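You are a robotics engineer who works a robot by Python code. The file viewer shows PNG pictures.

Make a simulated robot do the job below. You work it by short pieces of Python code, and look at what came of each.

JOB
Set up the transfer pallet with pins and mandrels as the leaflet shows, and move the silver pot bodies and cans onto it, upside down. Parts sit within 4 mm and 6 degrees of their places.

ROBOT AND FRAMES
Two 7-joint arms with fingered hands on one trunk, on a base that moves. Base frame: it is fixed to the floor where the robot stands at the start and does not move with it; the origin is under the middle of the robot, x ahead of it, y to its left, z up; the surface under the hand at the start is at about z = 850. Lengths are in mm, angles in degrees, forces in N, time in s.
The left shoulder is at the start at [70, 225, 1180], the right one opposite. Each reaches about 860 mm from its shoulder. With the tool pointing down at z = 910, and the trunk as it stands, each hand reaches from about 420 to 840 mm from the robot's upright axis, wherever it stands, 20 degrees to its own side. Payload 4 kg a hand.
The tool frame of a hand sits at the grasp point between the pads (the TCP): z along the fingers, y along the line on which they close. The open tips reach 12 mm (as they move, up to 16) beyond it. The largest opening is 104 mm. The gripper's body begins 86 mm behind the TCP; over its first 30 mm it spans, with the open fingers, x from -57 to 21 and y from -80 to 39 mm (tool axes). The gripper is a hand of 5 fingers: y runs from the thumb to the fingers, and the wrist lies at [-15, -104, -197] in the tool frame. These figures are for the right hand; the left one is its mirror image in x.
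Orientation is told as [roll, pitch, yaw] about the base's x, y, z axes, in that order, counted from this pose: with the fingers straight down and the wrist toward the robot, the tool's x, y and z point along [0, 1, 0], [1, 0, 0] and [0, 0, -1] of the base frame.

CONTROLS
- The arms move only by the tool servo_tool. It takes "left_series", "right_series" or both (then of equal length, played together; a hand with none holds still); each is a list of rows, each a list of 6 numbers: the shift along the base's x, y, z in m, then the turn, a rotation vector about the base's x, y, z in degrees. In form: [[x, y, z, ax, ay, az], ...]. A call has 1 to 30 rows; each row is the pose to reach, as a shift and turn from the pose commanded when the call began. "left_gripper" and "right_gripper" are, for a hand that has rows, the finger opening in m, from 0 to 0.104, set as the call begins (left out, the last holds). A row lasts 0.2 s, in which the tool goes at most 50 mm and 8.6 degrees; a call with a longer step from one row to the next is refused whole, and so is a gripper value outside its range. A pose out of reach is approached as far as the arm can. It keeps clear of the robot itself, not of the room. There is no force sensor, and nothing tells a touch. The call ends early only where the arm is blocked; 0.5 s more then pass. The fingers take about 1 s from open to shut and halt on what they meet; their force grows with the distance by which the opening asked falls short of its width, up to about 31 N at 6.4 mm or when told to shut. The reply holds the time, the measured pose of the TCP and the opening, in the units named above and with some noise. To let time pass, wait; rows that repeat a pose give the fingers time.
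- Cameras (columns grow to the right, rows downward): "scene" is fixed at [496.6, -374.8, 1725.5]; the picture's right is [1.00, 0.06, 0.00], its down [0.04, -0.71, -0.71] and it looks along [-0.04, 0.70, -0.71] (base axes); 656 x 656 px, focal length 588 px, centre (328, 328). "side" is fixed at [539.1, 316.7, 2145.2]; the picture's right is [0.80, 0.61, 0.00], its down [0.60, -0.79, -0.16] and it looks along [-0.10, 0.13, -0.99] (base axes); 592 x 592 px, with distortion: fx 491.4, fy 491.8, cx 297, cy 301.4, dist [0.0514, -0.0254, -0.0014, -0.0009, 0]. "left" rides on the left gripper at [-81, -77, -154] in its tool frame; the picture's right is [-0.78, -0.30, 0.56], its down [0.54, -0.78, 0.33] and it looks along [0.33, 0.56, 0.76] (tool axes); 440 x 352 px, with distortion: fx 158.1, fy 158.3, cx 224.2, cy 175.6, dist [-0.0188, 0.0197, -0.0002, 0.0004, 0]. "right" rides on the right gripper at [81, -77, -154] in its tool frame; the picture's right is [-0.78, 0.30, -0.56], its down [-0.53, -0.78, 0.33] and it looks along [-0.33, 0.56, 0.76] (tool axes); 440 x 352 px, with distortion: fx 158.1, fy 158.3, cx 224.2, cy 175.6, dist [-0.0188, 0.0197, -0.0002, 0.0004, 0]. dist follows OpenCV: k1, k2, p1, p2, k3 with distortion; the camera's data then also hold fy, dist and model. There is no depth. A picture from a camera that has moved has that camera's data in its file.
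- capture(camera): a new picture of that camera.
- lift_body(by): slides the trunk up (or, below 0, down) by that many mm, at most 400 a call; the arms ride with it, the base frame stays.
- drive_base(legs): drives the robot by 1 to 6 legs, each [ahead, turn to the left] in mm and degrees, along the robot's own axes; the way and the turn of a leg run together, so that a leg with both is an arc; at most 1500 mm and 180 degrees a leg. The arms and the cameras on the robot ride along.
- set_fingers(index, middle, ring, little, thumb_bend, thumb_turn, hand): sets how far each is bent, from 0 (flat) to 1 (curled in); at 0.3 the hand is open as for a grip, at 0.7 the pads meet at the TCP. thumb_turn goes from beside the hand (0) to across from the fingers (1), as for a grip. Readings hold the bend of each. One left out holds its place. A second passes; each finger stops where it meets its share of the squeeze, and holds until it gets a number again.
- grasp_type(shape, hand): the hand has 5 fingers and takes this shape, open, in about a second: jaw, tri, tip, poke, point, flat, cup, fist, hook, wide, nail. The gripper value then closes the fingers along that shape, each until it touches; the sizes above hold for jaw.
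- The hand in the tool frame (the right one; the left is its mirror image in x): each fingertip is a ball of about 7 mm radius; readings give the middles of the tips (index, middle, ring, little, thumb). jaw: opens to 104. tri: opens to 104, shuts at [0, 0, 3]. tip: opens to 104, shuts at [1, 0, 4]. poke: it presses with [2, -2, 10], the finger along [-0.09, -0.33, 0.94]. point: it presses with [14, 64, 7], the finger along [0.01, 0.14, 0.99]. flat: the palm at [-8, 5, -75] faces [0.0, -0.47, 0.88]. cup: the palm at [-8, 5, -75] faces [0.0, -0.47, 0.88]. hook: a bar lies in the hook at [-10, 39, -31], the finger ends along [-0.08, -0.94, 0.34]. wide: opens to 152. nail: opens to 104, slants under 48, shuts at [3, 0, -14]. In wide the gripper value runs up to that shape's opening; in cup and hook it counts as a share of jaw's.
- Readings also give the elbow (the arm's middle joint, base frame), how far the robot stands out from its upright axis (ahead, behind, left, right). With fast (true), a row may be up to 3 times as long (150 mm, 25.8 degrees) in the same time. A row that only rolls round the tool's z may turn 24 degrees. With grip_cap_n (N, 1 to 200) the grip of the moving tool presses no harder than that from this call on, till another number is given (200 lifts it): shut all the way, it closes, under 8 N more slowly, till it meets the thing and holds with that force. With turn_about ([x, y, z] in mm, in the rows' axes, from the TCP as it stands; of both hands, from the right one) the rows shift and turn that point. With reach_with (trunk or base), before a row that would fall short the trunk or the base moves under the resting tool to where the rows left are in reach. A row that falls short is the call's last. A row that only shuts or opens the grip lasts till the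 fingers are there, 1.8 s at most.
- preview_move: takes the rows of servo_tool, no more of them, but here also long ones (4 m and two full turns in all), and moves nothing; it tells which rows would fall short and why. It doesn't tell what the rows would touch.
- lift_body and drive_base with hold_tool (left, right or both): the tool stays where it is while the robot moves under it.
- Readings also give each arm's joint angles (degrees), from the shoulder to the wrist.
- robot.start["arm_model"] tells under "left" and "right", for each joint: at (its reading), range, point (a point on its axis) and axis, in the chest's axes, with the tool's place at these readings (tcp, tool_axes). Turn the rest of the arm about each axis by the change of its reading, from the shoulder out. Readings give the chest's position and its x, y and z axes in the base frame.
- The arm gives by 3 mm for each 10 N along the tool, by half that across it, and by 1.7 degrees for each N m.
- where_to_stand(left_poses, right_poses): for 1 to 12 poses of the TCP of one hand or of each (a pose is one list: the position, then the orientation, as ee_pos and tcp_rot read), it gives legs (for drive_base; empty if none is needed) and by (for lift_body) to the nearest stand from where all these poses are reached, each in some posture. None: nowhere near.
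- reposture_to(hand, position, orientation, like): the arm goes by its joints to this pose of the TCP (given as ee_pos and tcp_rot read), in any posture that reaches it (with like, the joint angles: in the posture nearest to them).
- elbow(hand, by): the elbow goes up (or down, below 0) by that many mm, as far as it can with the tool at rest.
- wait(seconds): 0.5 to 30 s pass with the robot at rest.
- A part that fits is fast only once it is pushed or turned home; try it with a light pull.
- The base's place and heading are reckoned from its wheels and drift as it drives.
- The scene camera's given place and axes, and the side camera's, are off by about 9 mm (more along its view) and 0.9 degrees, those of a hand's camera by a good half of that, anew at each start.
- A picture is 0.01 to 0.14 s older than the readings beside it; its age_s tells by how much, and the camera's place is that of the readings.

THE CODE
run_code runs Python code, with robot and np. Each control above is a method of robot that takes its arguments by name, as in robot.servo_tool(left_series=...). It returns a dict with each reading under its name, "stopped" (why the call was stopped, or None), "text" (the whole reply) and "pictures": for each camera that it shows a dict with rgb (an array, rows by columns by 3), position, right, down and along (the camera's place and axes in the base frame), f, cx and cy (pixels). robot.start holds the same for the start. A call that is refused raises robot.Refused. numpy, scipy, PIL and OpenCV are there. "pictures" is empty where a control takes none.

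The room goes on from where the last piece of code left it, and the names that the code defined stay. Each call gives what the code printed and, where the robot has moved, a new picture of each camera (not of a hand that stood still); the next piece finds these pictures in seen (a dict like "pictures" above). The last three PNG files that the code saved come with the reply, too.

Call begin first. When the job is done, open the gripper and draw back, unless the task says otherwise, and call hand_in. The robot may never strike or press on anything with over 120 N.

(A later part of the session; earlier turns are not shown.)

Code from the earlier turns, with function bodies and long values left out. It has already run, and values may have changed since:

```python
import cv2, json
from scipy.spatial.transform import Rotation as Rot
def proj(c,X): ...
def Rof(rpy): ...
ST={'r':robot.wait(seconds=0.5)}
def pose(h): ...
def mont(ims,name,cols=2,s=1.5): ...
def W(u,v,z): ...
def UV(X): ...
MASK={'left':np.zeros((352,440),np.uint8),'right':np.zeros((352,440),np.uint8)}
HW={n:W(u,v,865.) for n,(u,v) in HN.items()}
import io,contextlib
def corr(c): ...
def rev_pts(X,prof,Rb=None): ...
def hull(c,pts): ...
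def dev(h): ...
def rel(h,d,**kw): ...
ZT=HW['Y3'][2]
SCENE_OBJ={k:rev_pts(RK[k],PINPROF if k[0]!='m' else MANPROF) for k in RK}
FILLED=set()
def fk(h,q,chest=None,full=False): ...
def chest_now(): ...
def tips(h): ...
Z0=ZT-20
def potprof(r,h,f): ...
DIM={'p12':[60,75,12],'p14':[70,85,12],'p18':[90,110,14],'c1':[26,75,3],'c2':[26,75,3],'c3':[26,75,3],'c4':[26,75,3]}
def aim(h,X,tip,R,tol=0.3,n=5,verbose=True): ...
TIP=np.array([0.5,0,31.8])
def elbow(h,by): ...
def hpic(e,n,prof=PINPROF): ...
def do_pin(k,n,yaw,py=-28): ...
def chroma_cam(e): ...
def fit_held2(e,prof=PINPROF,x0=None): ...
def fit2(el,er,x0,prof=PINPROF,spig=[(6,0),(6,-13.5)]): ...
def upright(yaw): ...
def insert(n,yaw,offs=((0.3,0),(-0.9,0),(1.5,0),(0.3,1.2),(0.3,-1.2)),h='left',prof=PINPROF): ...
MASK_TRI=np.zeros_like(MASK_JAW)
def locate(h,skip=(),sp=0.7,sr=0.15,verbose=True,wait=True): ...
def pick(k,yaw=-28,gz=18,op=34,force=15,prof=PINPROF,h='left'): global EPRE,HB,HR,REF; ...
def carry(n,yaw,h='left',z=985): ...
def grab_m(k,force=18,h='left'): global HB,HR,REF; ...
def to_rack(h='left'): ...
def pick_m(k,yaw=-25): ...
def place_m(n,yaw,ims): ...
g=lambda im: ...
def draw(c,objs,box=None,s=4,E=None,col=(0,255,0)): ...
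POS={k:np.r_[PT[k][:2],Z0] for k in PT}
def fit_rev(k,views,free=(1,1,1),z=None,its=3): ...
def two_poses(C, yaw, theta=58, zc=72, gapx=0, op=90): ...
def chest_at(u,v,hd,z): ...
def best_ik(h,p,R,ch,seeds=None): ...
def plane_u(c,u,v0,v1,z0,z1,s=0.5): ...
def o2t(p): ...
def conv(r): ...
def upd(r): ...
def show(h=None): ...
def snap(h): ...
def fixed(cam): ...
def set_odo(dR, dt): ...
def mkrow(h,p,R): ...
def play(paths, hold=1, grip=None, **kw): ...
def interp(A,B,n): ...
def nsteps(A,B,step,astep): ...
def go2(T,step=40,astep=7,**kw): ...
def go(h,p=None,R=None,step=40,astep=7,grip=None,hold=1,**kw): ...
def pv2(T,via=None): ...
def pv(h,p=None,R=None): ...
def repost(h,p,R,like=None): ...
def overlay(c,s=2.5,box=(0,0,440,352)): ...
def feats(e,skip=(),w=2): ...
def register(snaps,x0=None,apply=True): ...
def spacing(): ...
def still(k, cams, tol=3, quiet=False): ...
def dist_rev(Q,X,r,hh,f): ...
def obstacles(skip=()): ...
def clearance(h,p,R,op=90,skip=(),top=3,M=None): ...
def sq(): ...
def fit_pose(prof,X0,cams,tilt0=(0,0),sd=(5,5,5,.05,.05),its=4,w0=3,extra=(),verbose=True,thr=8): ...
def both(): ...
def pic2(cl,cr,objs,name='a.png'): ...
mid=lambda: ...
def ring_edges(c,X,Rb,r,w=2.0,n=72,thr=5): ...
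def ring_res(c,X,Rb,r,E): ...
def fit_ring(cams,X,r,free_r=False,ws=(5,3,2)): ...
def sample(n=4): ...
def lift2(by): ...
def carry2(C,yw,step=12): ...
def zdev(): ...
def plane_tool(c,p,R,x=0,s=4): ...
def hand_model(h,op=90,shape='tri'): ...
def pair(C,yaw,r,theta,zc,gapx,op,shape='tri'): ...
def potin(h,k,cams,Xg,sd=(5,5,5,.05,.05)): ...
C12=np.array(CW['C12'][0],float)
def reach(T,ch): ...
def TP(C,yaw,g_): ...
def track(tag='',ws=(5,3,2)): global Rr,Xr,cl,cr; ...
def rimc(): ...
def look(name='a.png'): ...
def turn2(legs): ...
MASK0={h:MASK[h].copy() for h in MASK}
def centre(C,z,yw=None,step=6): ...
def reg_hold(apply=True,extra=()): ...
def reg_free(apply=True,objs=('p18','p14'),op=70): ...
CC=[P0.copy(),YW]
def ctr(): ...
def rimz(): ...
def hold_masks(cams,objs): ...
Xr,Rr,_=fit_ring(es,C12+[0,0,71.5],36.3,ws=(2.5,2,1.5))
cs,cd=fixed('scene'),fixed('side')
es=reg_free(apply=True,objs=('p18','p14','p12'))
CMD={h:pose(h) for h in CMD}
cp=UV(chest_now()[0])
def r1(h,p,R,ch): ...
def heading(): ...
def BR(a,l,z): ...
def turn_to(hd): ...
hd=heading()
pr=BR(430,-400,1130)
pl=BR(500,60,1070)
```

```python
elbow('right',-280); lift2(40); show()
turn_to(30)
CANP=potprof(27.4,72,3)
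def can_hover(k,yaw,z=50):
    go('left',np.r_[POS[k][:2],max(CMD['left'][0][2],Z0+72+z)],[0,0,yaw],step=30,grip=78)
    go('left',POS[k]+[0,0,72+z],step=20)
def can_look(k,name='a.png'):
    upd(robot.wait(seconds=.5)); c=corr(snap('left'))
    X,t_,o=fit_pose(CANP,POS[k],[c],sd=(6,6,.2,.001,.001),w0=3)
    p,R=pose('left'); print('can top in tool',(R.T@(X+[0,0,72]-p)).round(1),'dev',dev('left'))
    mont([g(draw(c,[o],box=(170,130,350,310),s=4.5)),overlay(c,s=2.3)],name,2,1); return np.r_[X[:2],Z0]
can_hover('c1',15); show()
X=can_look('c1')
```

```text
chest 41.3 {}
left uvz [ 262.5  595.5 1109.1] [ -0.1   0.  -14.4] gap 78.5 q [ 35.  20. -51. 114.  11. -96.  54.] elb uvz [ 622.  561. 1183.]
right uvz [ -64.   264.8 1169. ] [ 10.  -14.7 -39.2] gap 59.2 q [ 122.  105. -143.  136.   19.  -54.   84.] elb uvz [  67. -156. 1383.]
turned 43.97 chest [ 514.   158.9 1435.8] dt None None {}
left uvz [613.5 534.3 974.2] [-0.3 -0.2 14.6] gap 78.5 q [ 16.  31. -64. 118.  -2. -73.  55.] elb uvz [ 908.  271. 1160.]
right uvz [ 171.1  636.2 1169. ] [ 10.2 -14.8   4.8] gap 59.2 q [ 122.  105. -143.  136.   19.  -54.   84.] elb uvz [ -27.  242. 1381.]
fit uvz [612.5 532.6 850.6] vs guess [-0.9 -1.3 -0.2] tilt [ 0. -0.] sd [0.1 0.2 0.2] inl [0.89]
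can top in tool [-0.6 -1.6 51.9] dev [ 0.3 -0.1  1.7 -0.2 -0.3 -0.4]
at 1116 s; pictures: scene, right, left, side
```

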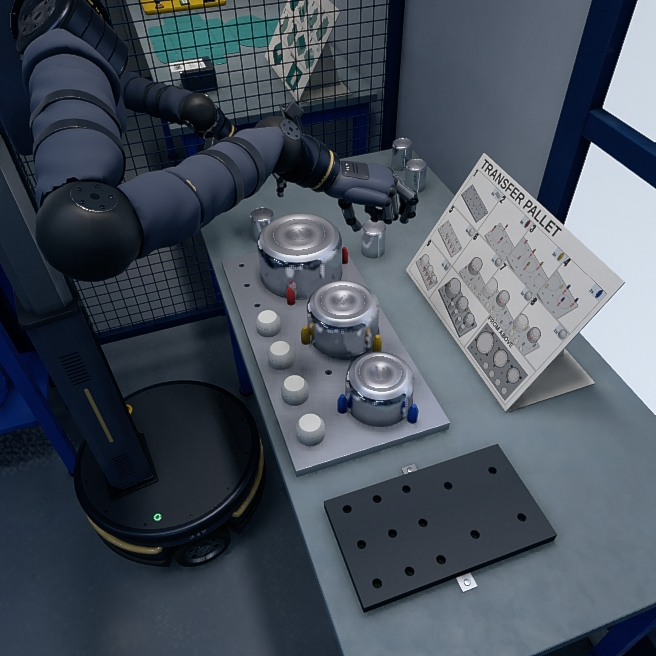

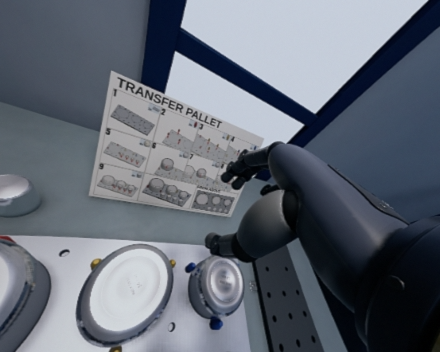

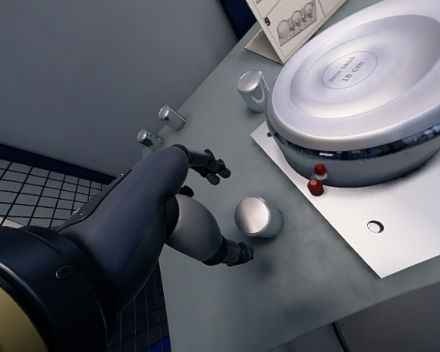

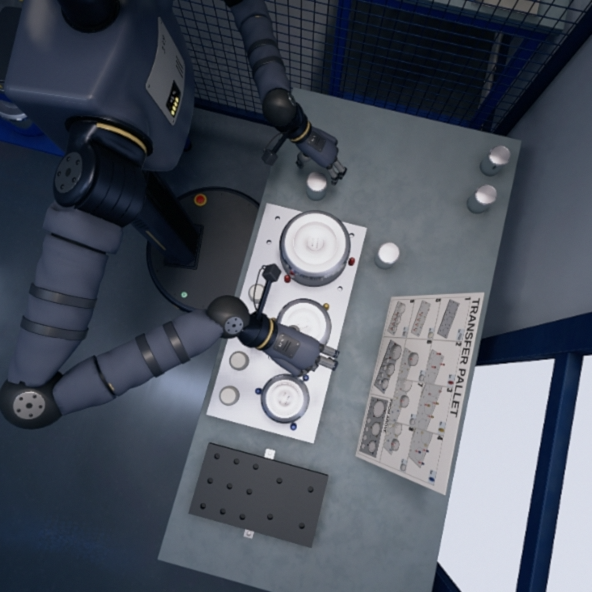

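```python
def can_look(k,name='a.png'):
    upd(robot.wait(seconds=.5)); c=corr(snap('left'))
    X,t_,o=fit_pose(CANP,POS[k],[c],sd=(6,6,.2,.001,.001),w0=3)
    p,R=pose('left'); print('can top in tool',(R.T@(X+[0,0,72]-p)).round(1),'dev',dev('left'))
    mont([g(draw(c,[o],box=(170,130,350,310),s=3.9)),overlay(c,s=2)],name,2,1); return np.r_[X[:2],Z0]
def can_down(k,X):
    POS[k]=X
    for z in (20,4,-6,-15):
        p=pose('left')[0]; d=(X+[0,0,72+z]-p)
        go('left',np.r_[CMD['left'][0][:2]+d[:2]*(1 if z==20 else .5),Z0+72+z],step=10); print(z,dev('left'))
        if dev('left')[2]>5: raise RuntimeError('blocked?')
def can_held(Xg=None,name='b.png'):
    global TIP,RIN
    upd(robot.wait(seconds=.5)); c=corr(snap('left')); p,R=pose('left')
    X,t_,o=fit_pose(CANP,R@TIP+p,[c],sd=(2,2,1.5,.03,.03),w0=2.5,tilt0=Rot.from_matrix(R@RIN).as_rotvec()[:2])
    Rb=Rot.from_rotvec([t_[0],t_[1],0]).as_matrix()
    print('rim in tool',(R.T@(X-p)).round(1),'top',(R.T@(X+Rb[:,2]*72-p)).round(1),'gap',ST['r']['left_finger_gap'])
    mont([g(draw(c,[o,rev_pts(R@TIP+p,CANP,R@RIN)][:1],box=(190,150,330,290),s=5))],name,1,1); return R.T@(X-p)
MASK0['left']=np.ascontiguousarray(np.roll(MASK_TRI[:,::-1],9,axis=1)); MASK0['left'][:,:9]=MASK0['left'][:,9:10]; MASK['left']=MASK0['left'].copy()
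can_down('c1',X)
X=can_look('c1')
go('left',grip=0,hold=7,grip_cap_n=12); tips('left')
p,R=pose('left'); TIP=R.T@(X-p); RIN=R.T; print(TIP)
rel('left',[0,0,14],step=6)
t=can_held()
```

```text
20 [-0.3  1.1 -0.9 -0.2 -0.3 -0.4]
4 [-0.2  2.6 -0.3 -0.2 -0.3 -0.4]
-6 [-1.2  2.8  0.3 -0.3 -0.2 -0.4]
-15 [-0.8  2.7 -0.4 -0.2 -0.3 -0.4]
fit uvz [611.9 531.6 850.8] vs guess [-0.7 -0.9 -0. ] tilt [ 0. -0.] sd [0.8 0.6 0.2] inl [1.0]
can top in tool [ -1.2  -0.7 -15.2] dev [-0.9  2.5 -0.2 -0.2 -0.3 -0.4]
gap 47.0 [[-8.6, 28.2, 4.1], [8.8, 30.3, 4.3], [24.7, -5.6, -64.6], [37.3, -6.4, -70.4], [-0.4, -33.9, 3.3]]
[-0.79972416 -1.00371443 56.72048955]
fit uvz [610.7 530.6 864.7] vs guess [ 0.7 -1.2 -0.2] tilt [-0.1 -0.9] sd [1.5 1.4 1.3] inl [1.0]
rim in tool [-0.2 -2.3 56.9] top [ -0.3  -3.1 -15.1] gap 47.0
at 1125 s; pictures: scene, left, side, a.png, b.png
```

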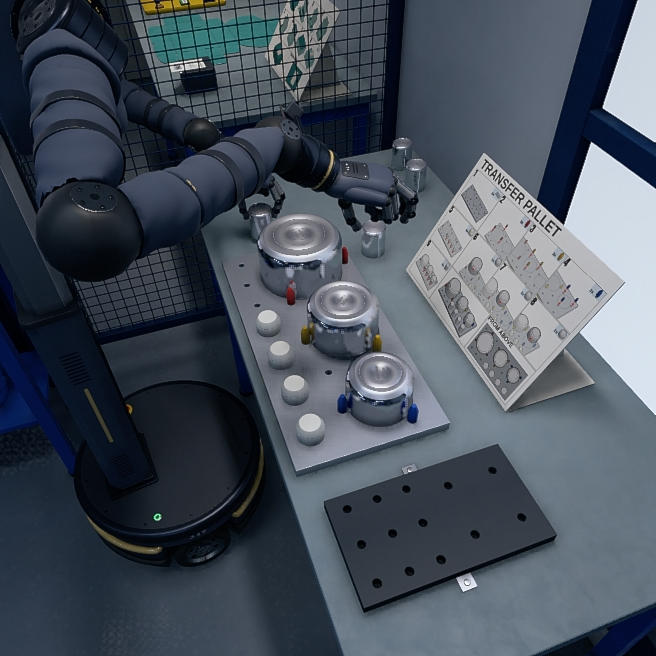

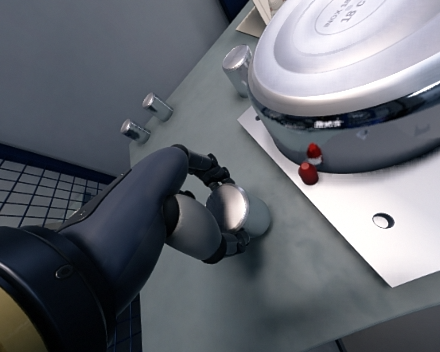

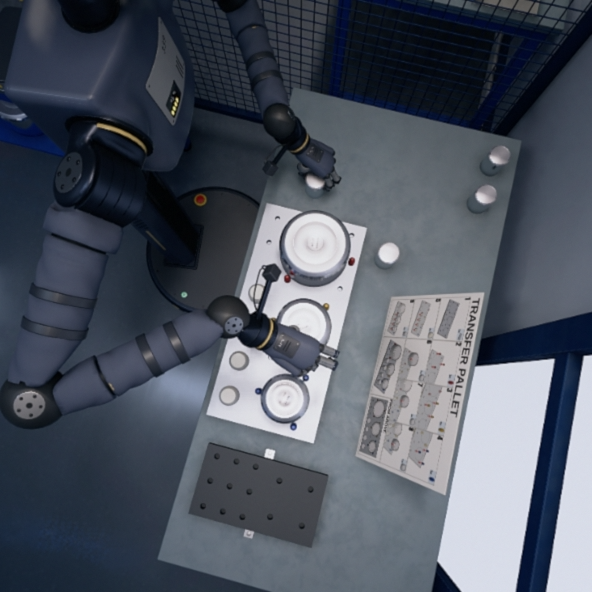

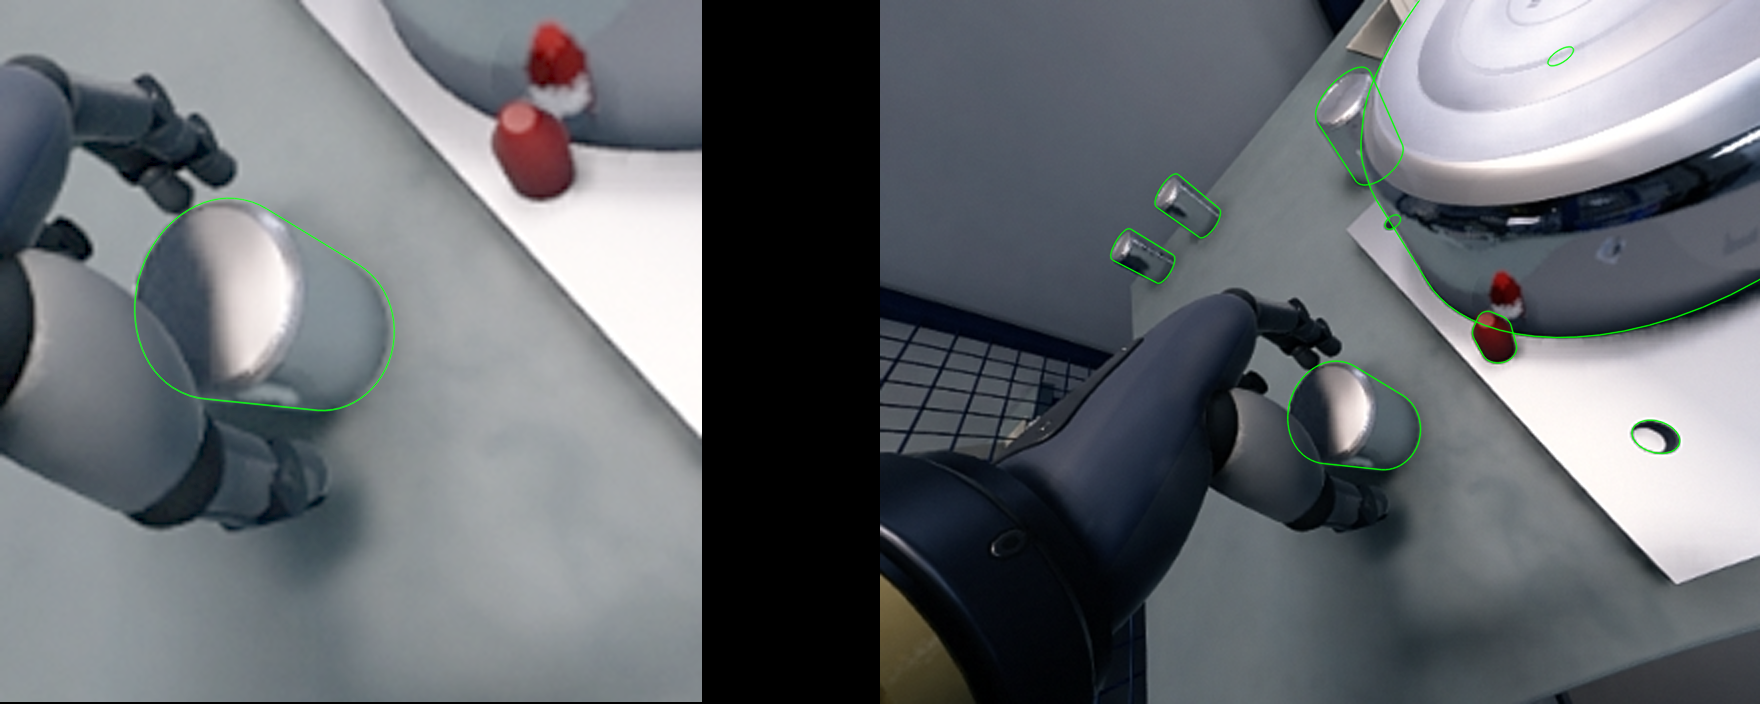

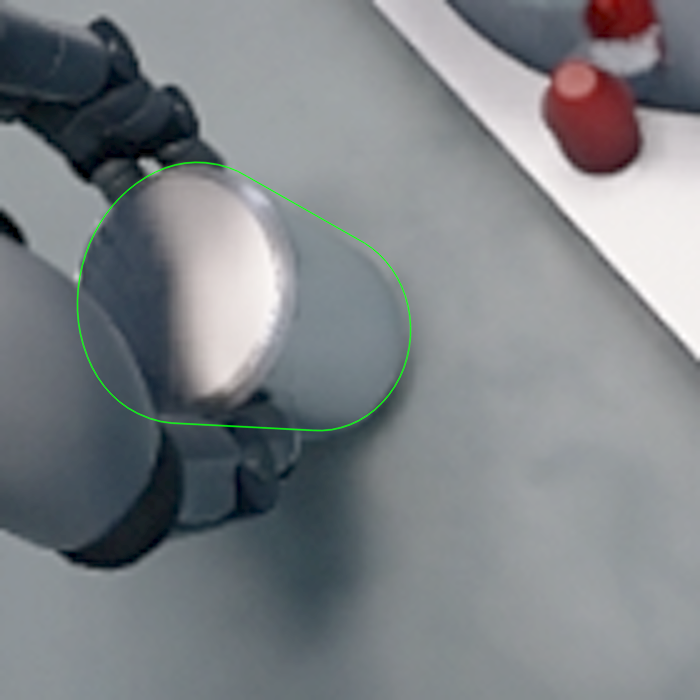

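```python
MASK_CAN=np.zeros((352,440),np.uint8); cv2.fillPoly(MASK_CAN,[np.array([(0,222),(55,212),(165,141),(187,141),(192,148),(217,148),(236,180),(212,190),(206,205),(223,229),(244,226),(254,240),(248,256),(225,262),(210,268),(168,250),(152,287),(114,352),(0,352)],np.int32)],1)
_can_held=can_held
def can_held(name='b.png'):
    MASK['left']=MASK_CAN
    try: return _can_held(name=name)
    finally: MASK['left']=MASK0['left'].copy()
def world_masks(c,held=True):
    m=cv2.dilate(MASK_CAN if held else MASK0['left'],np.ones((5,5),np.uint8)); p,R=pose('left')
    objs=[rev_pts(POS[k],potprof(*DIM[k])) for k in POS if k[0]=='p']+([rev_pts(R@TIP+p,CANP,R@RIN)] if held else [])
    for o in objs:
        if (np.abs(proj(c,o))>5000).any(): continue
        V,_=hull(c,o); mm=np.zeros_like(m); cv2.fillPoly(mm,[V.round().astype(np.int32)],1); m|=cv2.dilate(mm,np.ones((5,5),np.uint8))
    return m
def reg_left(apply=True,held=True):
    upd(robot.wait(seconds=.5)); sn=snap('left'); MASK['left']=world_masks(corr(sn),held)
    try: return register([sn],apply=apply)[0]
    finally: MASK['left']=MASK0['left'].copy()
def hover_m(m,yaw,z):
    R=Rof([0,0,yaw]); p=HW[m]+[0,0,z]-R@TIP
    go('left',np.r_[p[:2],CMD['left'][0][2]],R,step=20); go('left',p,step=15)
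TIP=can_held(); POS.pop('c1')
go('left',np.r_[CMD['left'][0][:2],1058],step=20); t=can_held()
turn_to(-12); show()
hover_m('M1',-25,75)
t=can_held(); e=reg_left(apply=False)
mont([overlay(e,s=2),overlay(corr(snap('left')),s=2)],'a.png',2,1)
```

```text
fit uvz [613.1 530.  865.6] vs guess [ 3.1 -1.7  0.8] tilt [-0.5  0.5] sd [0.3 0.4 1.4] inl [0.94]
rim in tool [ 2.  -3.1 55.9] top [  2.2  -2.1 -16.1] gap 47.0
fit uvz [ 611.3  530.2 1002.8] vs guess [0.  0.  0.4] tilt [-0.   0.6] sd [0.3 0.4 1.3] inl [0.94]
rim in tool [ 2.1 -3.1 55.5] top [  1.5  -2.2 -16.4] gap 46.6
turned -40.84 chest [ 512.7  158.8 1435.5] dt None None {}
left uvz [ 343.7  504.  1059. ] [ -0.5  -0.1 -26.3] gap 46.5 q [ 21.  29. -60. 129.   5. -88.  53.] elb uvz [ 719.  523. 1164.]
right uvz [ -58.   296.2 1170.7] [ 10.  -14.7 -36.1] gap 59.2 q [ 122.  105. -143.  136.   19.  -54.   84.] elb uvz [  48. -133. 1380.]
fit uvz [291.6 457.8 948. ] vs guess [-2.1 -1.   0.5] tilt [-2.7 -0.2] sd [0.4 0.2 1.3] inl [0.9]
rim in tool [-0.1 -2.2 55.5] top [  2.2  -3.7 -16.5] gap 46.5
odo shift [ 0.39 -0.27] turn -0.34 sd [0.77 0.78] 0.16
   left [ 0.  -0.   0.1] [ 0.05 -0.07 -0.  ] 3 0 4
at 1135 s; pictures: scene, right, left, side, b.png, a.png
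```

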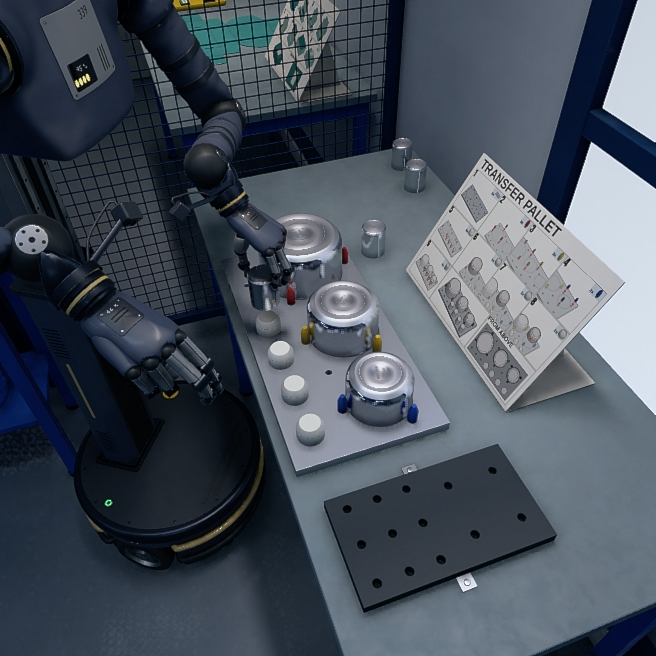

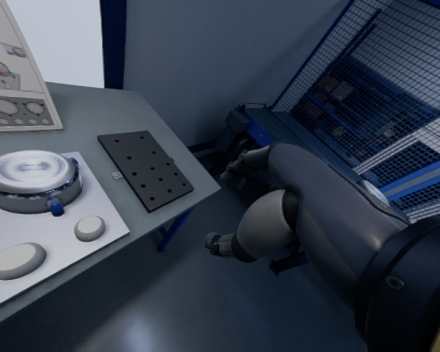

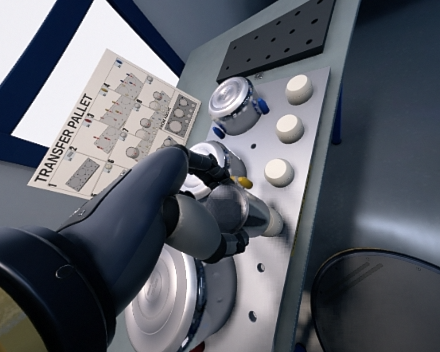

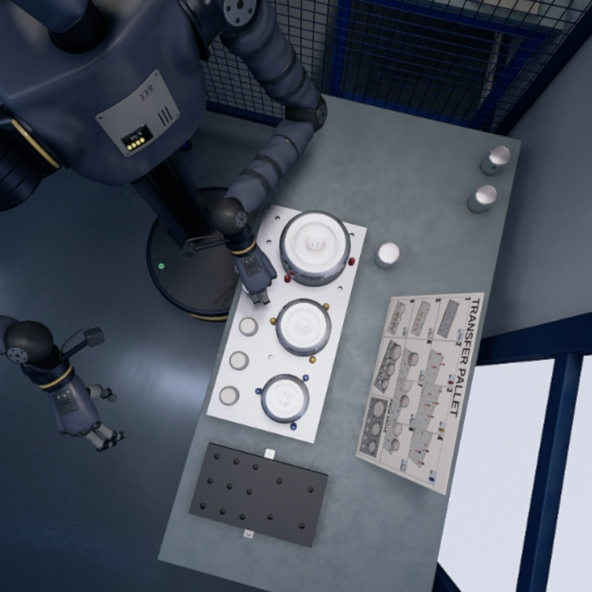

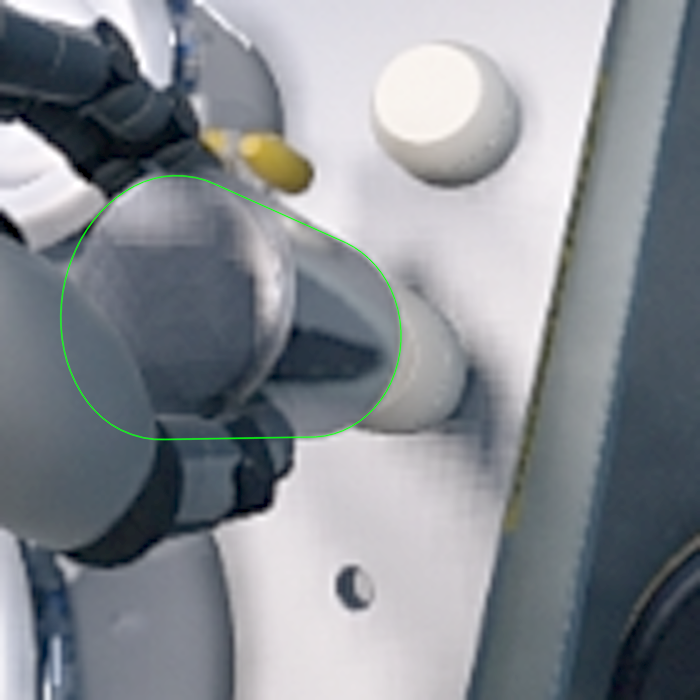

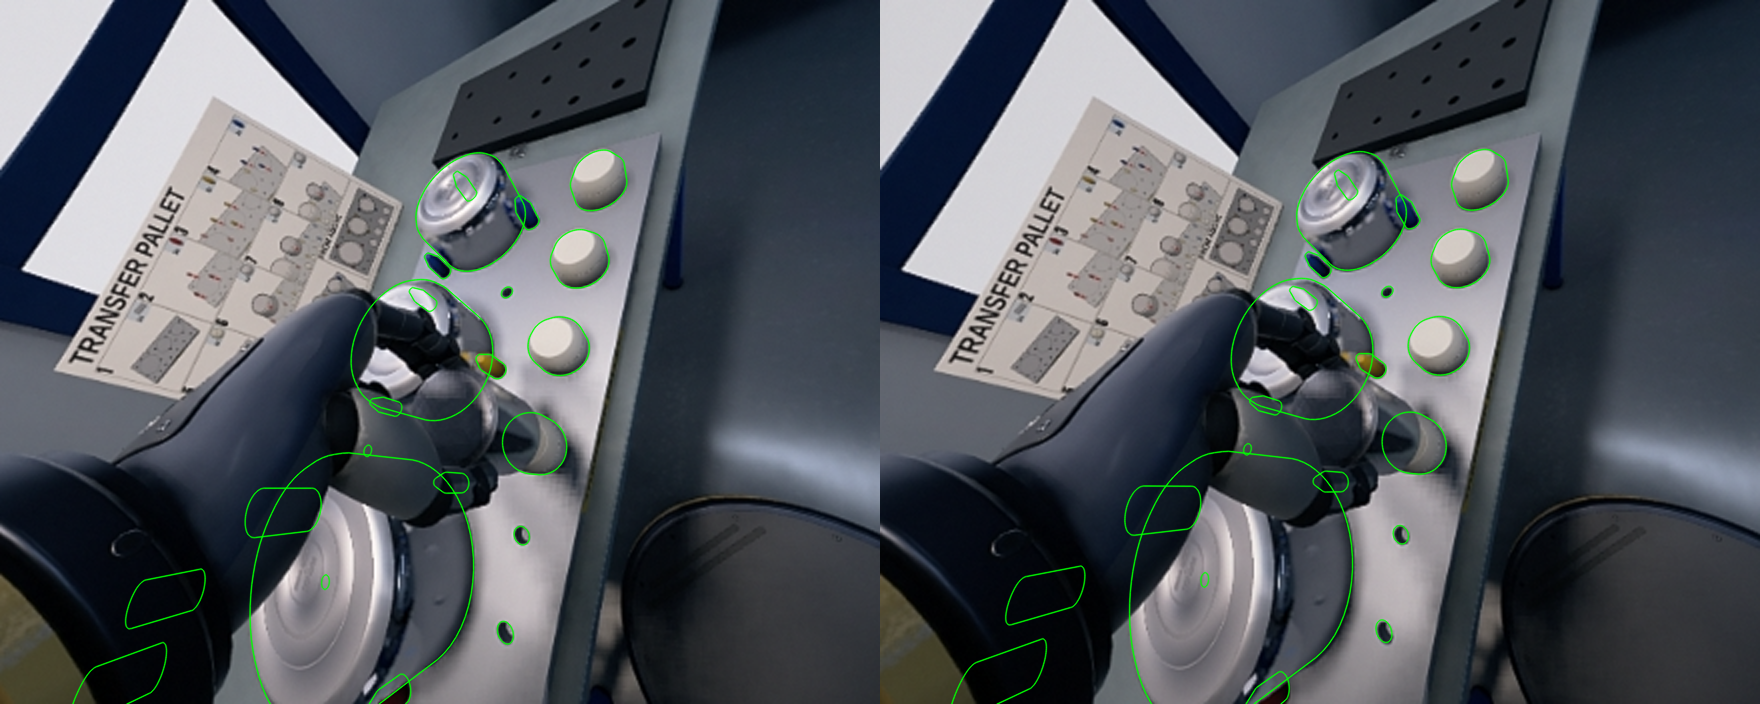

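```python
TIP=np.array([0.8,-2.6,56.]); e=reg_left(apply=True)
def aim_m(m,yaw,z,n=3):
    MASK['left']=world_masks(corr(snap('left')))
    try: return aim('left',HW[m]+[0,0,z],TIP,[0,0,yaw],tol=0.5,n=n)
    finally: MASK['left']=MASK0['left'].copy()
def cross(m,e,name='a.png'):
    Xh=e['R']@TIP+e['p']; cs=fixed('scene')
    MASK['left']=MASK_CAN
    X,t_,o=fit_pose(CANP,Xh,[e,cs],sd=(3,3,1.5,.03,.03),w0=2); MASK['left']=MASK0['left'].copy()
    print('rim vs mandrel',UV(X-HW[m]).round(1),'in tool',(e['R'].T@(X-e['p'])).round(1))
    u,v=proj(cs,HW[m]+[0,0,60]).reshape(-1)[:2].astype(int)
    mont([g(draw(e,[o,SCENE_OBJ[m]],box=(190,150,330,290),s=5)),g(draw(cs,[o,SCENE_OBJ[m]],box=(u-45,v-45,u+45,v+45),s=7.7))],name,2,1); return X
hover_m('M1',-25,42)
e=aim_m('M1',-25,39); X=cross('M1',e)
```

```text
odo shift [ 0.38 -0.25] turn -0.35 sd [0.77 0.78] 0.16
   left [ 0.  -0.   0.2] [ 0.05 -0.07 -0.  ] 3 0 4
 aim err [-1.33 -0.66  4.57] rot [ 0.4 -0.   0.6] vs cmd [-1.3 -0.3  1.6]
 aim err [-0.2   0.07 -0.28] rot [ 0.4 -0.1  0.6] vs cmd [-1.5 -0.2  1.3]
fit uvz [290.5 458.1 908.1] vs guess [-0.1 -0.2 -1.4] tilt [-0.3  1.4] sd [0.2 0.2 0.3] inl [0.98, 0.86]
rim vs mandrel [ 0.  -0.4 37.3] in tool [ 0.6 -2.7 57.4]
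at 1139 s; pictures: scene, left, side, a.png
```

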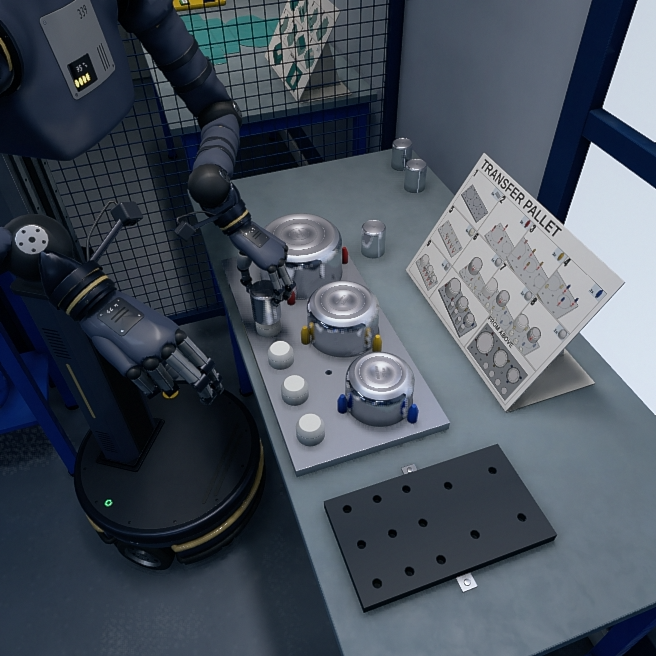

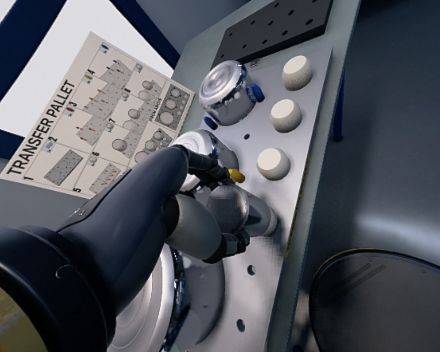

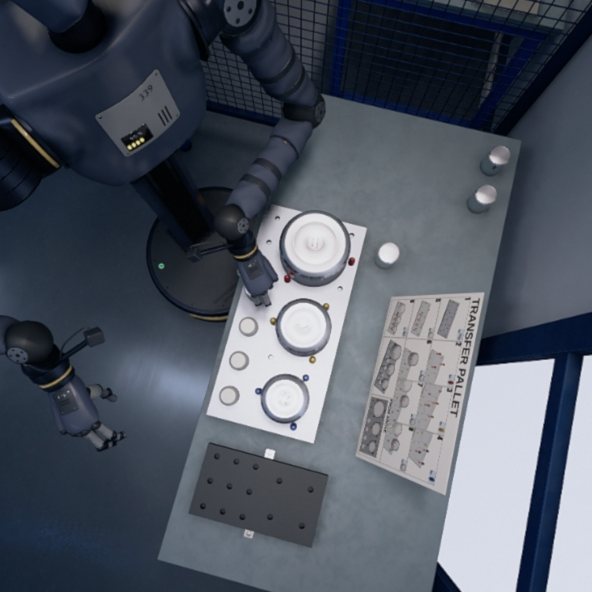

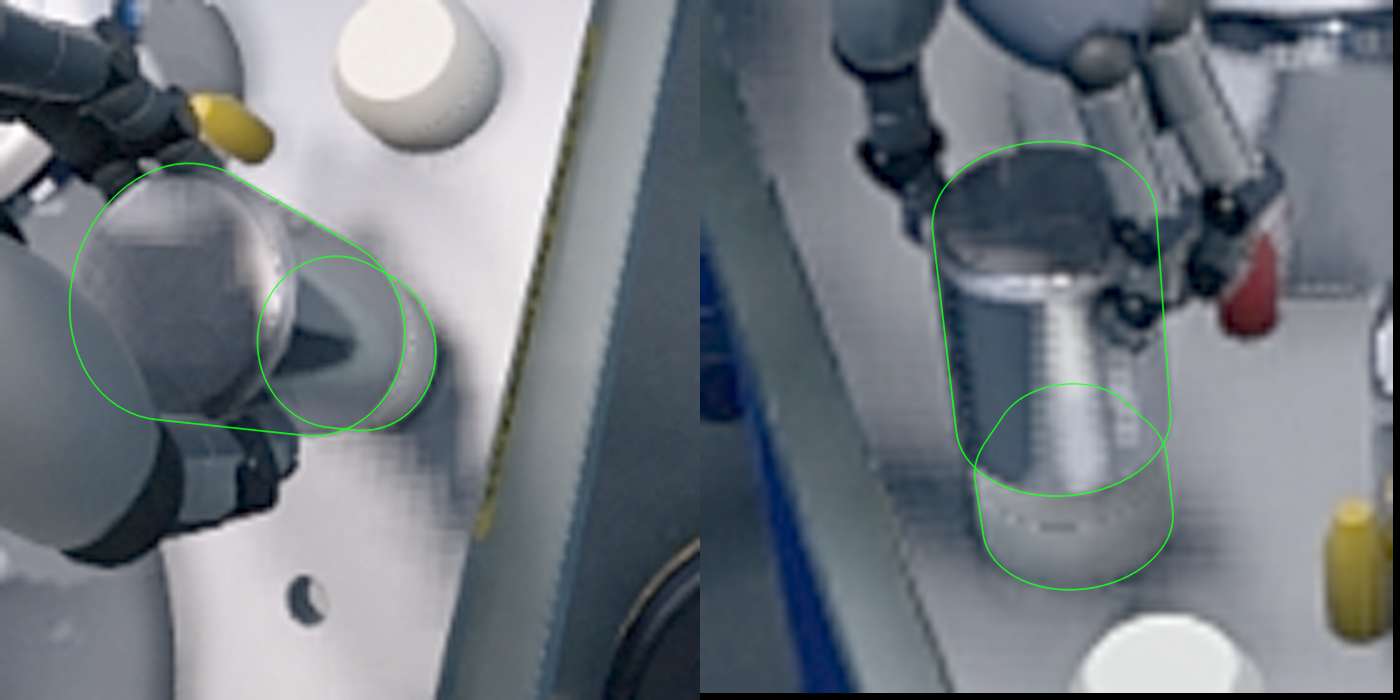

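```python
TIP=e['R'].T@(X-e['p'])
def seat_can(m,yaw):
    global e
    for z in (25,16,8,2,-1.5):
        rim=e['R']@TIP+e['p']; d=HW[m]+[0,0,z]-rim; d[:2]*=0.7
        rel('left',d,step=4)
        MASK['left']=world_masks(corr(snap('left')))
        try: e=locate('left',verbose=False)
        finally: MASK['left']=MASK0['left'].copy()
        rim=e['R']@TIP+e['p']; print(z,'rim',UV(rim-HW[m]).round(1),'dev',dev('left'),'gap',ST['r']['left_finger_gap'])
        if rim[2]-ZT>z+4.5: print('held up'); break
seat_can('M1',-25); X=cross('M1',e)
```

```text
25 rim [ 0.1 -0.2 24.2] dev [-1.  -0.2  0.9 -0.4  0.1 -0.6] gap 46.7
16 rim [-0.6  0.1 16.8] dev [-0.9 -0.1  1.6 -0.5  0.1 -0.6] gap 46.7
8 rim [0.4 0.7 7.7] dev [ 0.1 -0.7 -0.8 -0.4  0.1 -0.6] gap 46.7
2 rim [ 0.5 -0.   1.9] dev [ 0.   0.2  1.3 -0.4  0.1 -0.6] gap 46.7
-1.5 rim [ 0.2  0.1 -0.8] dev [ 0.1 -0.6  1.4 -0.4  0.1 -0.6] gap 46.7
fit uvz [290.8 459.4 869.4] vs guess [ 0.1  0.8 -0.6] tilt [0.2 0.1] sd [0.2 0.2 0.3] inl [1.0, 0.82]
rim vs mandrel [ 0.3  0.9 -1.4] in tool [ 1.3 -2.2 58. ]
at 1146 s; pictures: scene, left, side, a.png
```

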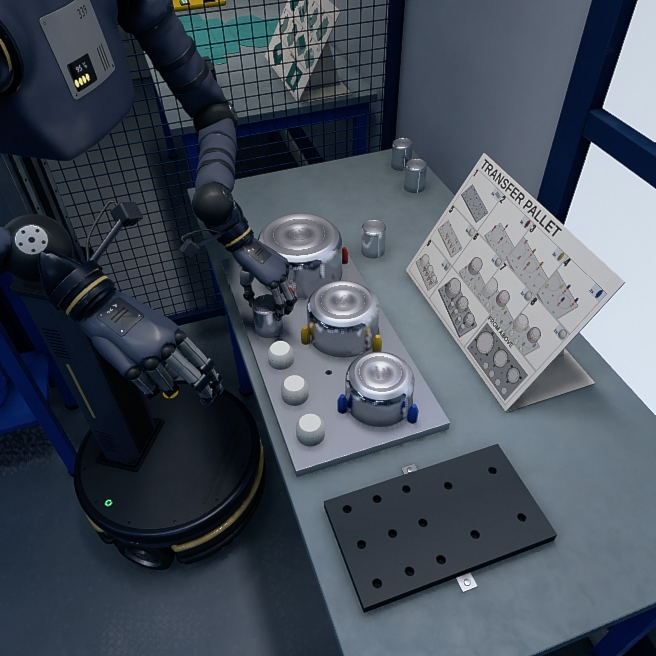

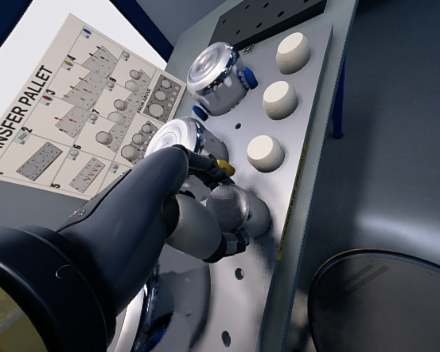

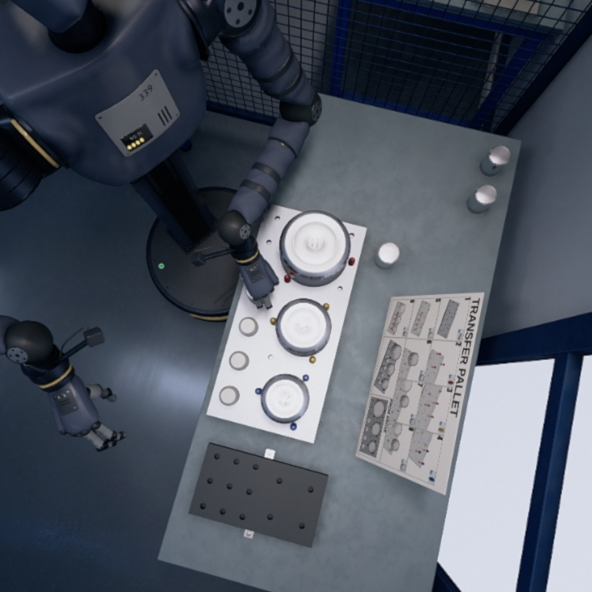

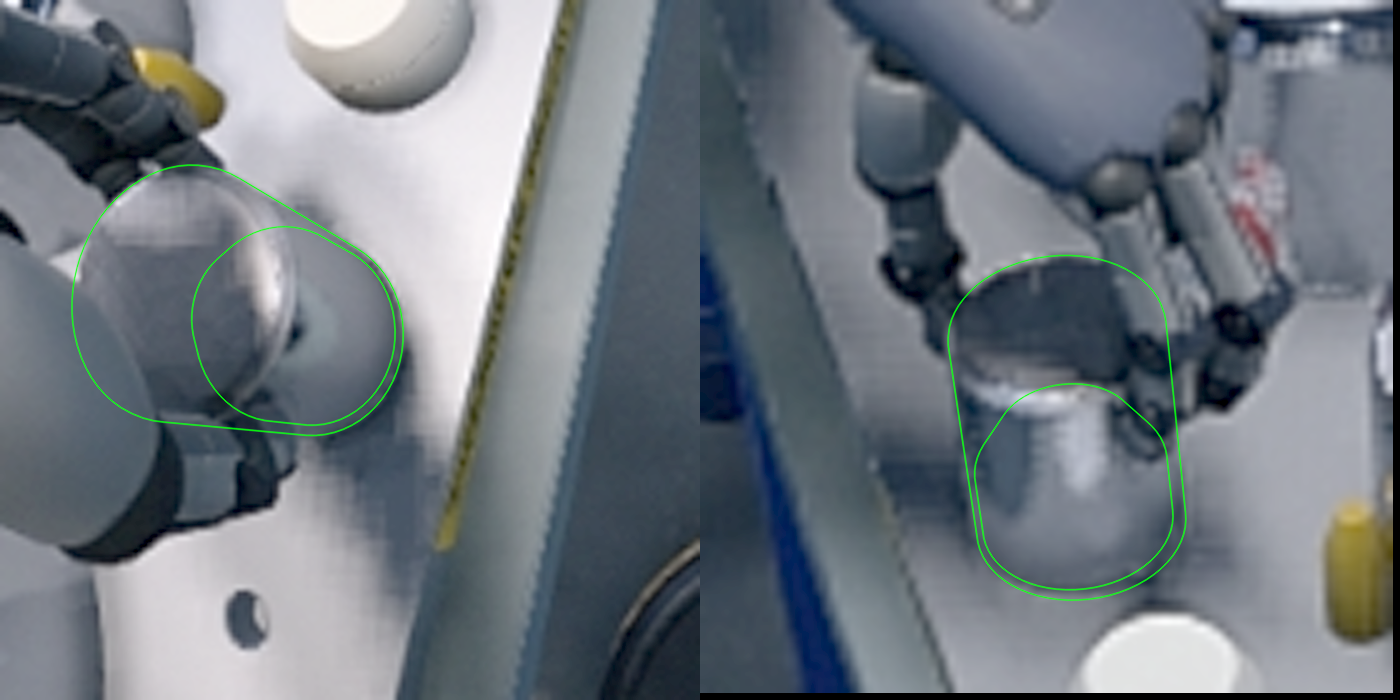

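```python
def release(k,m):
    go('left',grip=70,hold=6); tips('left')
    rel('left',[0,0,30],step=8); go('left',np.r_[CMD['left'][0][:2],1045],step=22)
    POS[k]=HW[m].copy(); SCENE_OBJ.pop(m,None)
    cs=fixed('scene'); X,t_,o=fit_pose(CANP,POS[k],[cs,fixed('side')],sd=(3,3,3,.05,.05),w0=1.5)
release('c1','M1')
hd=heading(); go('left',BR(480,60,1045),[0,0,hd],step=25)
turn_to(6)
can_hover('c2',8); show()
X=can_look('c2')
```

```text
gap 71.7 [[-8.7, 41.3, 4.3], [9.1, 41.3, 3.9], [24.9, -6.8, -55.6], [35.5, -8.0, -61.8], [-0.1, -43.0, 3.3]]
fit uvz [291.6 459.8 869.8] vs guess [ 1.1  1.3 -1. ] tilt [2.1 0.1] sd [0.3 0.4 0.4] inl [0.96, 0.83]
turned 17.34 chest [ 515.1  160.8 1435.2] dt None None {}
left uvz [474.3 759.2 971.8] [-0.1  0.1  7.9] gap 79.9 q [ 30.  23. -48.  86.  10. -65.  49.] elb uvz [ 773.  489. 1177.]
right uvz [   9.3  458.  1169.7] [ 10.  -14.8 -19.2] gap 59.2 q [ 122.  105. -143.  136.   19.  -54.   84.] elb uvz [ -12.   22. 1384.]
fit uvz [472.9 759.7 850.8] vs guess [-0.  0. -0.] tilt [0. 0.] sd [6.  6.  0.2] inl []
can top in tool [-0.7  1.1 48.9] dev [-1.2  0.7 -1.1 -0.1  0.1 -0.1]
at 1158 s; pictures: scene, right, left, side, a.png
```

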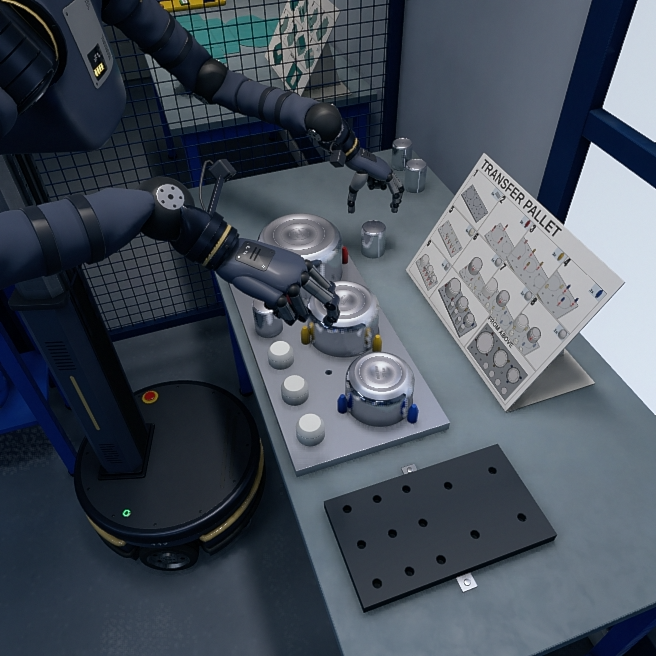

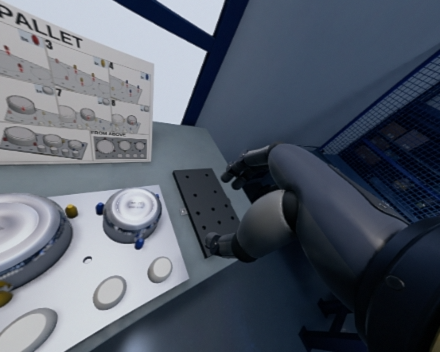

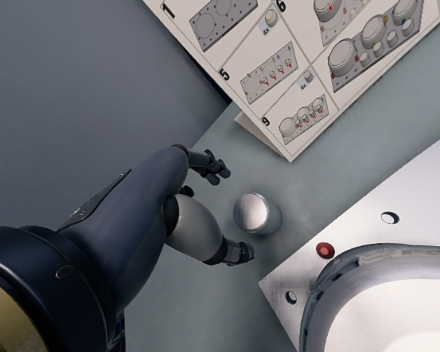

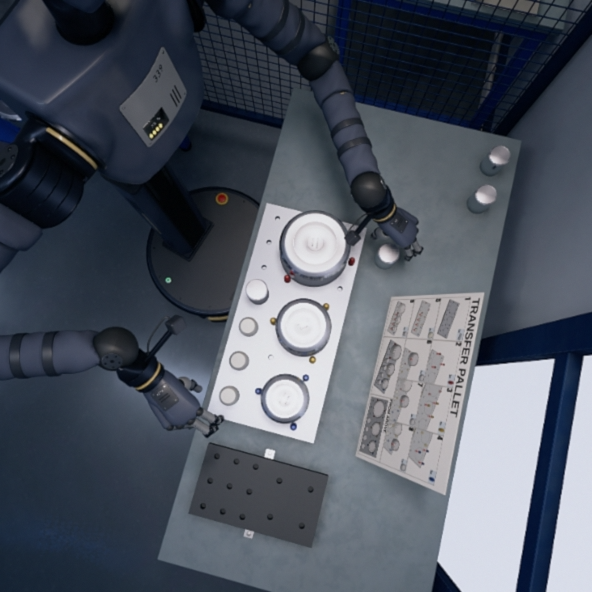

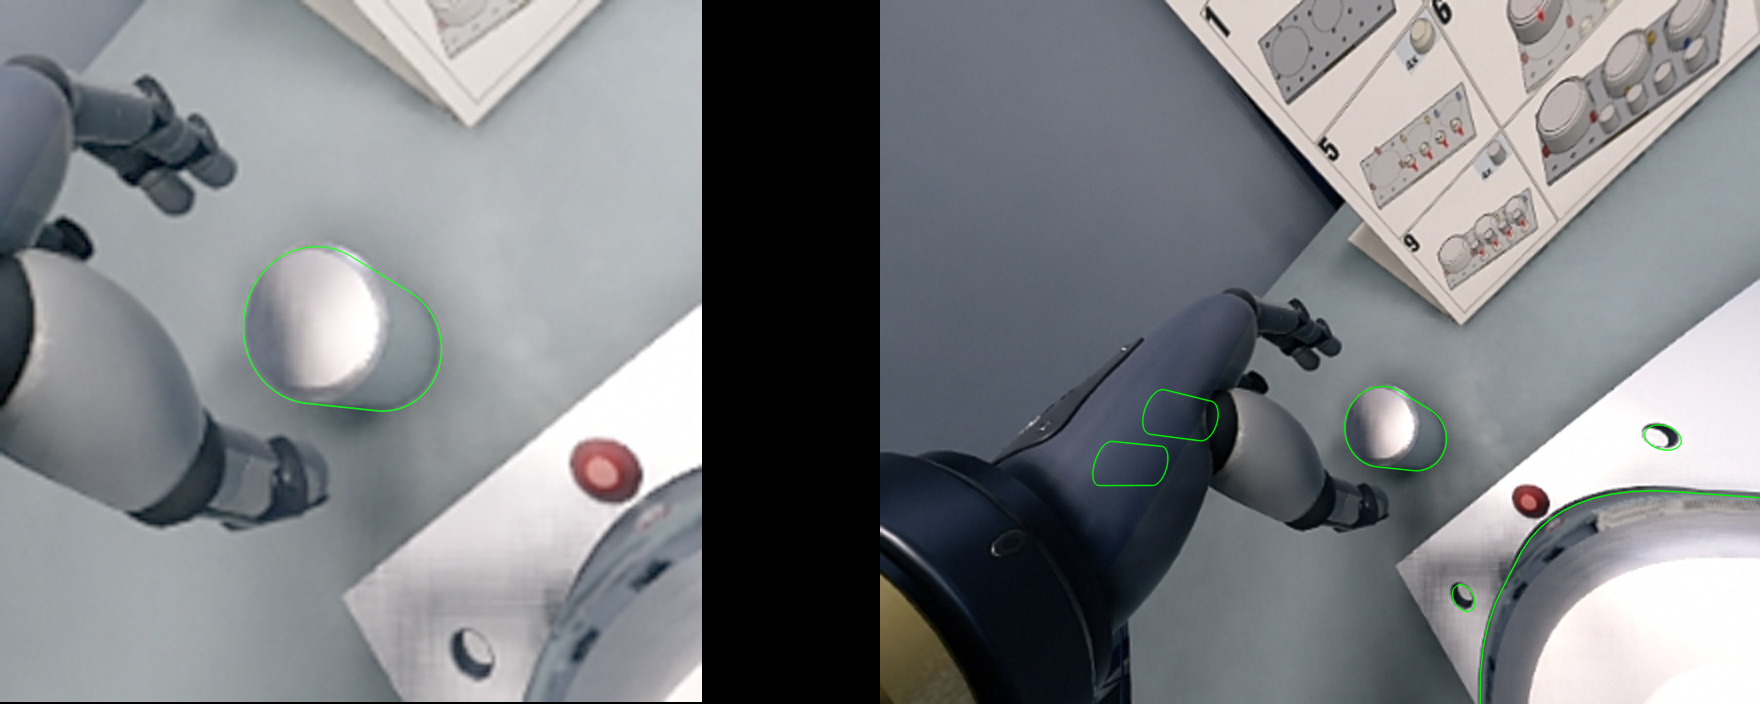

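```python
_can_look=can_look
def can_look(k,name='a.png'):
    MASK['left']=MASK_CAN
    try: return _can_look(k,name)
    finally: MASK['left']=MASK0['left'].copy()
def can_pick(k):
    global TIP,RIN
    X=can_look(k); assert np.linalg.norm(X-POS[k])<8
    can_down(k,X); X=can_look(k)
    go('left',grip=0,hold=7,grip_cap_n=12); tips('left'); assert 43<ST['r']['left_finger_gap']<56
    p,R=pose('left'); TIP=R.T@(X-p); RIN=R.T
    rel('left',[0,0,14],step=6); t=can_held(); TIP=(TIP*0.3+t*0.7); POS.pop(k); print('TIP',TIP.round(1))
can_pick('c2')
```

```text
fit uvz [472.1 760.7 850.7] vs guess [-0.8  1.  -0.1] tilt [ 0. -0.] sd [0.2 0.2 0.2] inl [0.85]
can top in tool [-1.4  2.3 49.1] dev [-1.2  0.8 -1.  -0.1  0.1 -0.1]
20 [-0.8 -2.  -0.2 -0.1  0.1 -0.2]
4 [-1.6 -0.8 -0.8 -0.   0.1 -0.1]
-6 [-0.2 -2.3  0.5 -0.1  0.1 -0.1]
-15 [-0.2 -1.1  0.4 -0.1  0.1 -0.2]
fit uvz [471.4 761.5 850.8] vs guess [-0.7  0.8 -0. ] tilt [-0. -0.] sd [0.2 0.1 0.2] inl [0.95]
can top in tool [ -1.1   0.3 -14.3] dev [-0.2 -0.8  0.7 -0.1  0.1 -0.1]
gap 46.3 [[-9.5, 28.8, 4.0], [10.0, 28.7, 4.2], [24.5, -4.1, -65.3], [38.1, -6.1, -70.3], [-0.1, -35.1, 3.3]]
fit uvz [473.3 757.8 864.2] vs guess [ 0.2 -3.4 -0.3] tilt [0.2 0.3] sd [0.3 0.4 1.3] inl [0.93]
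rim in tool [-1.7 -3.1 58. ] top [ -2.1  -2.9 -14. ] gap 46.3
TIP [-1.5 -2.1 57.9]
at 1167 s; pictures: scene, left, side, a.png, b.png
```

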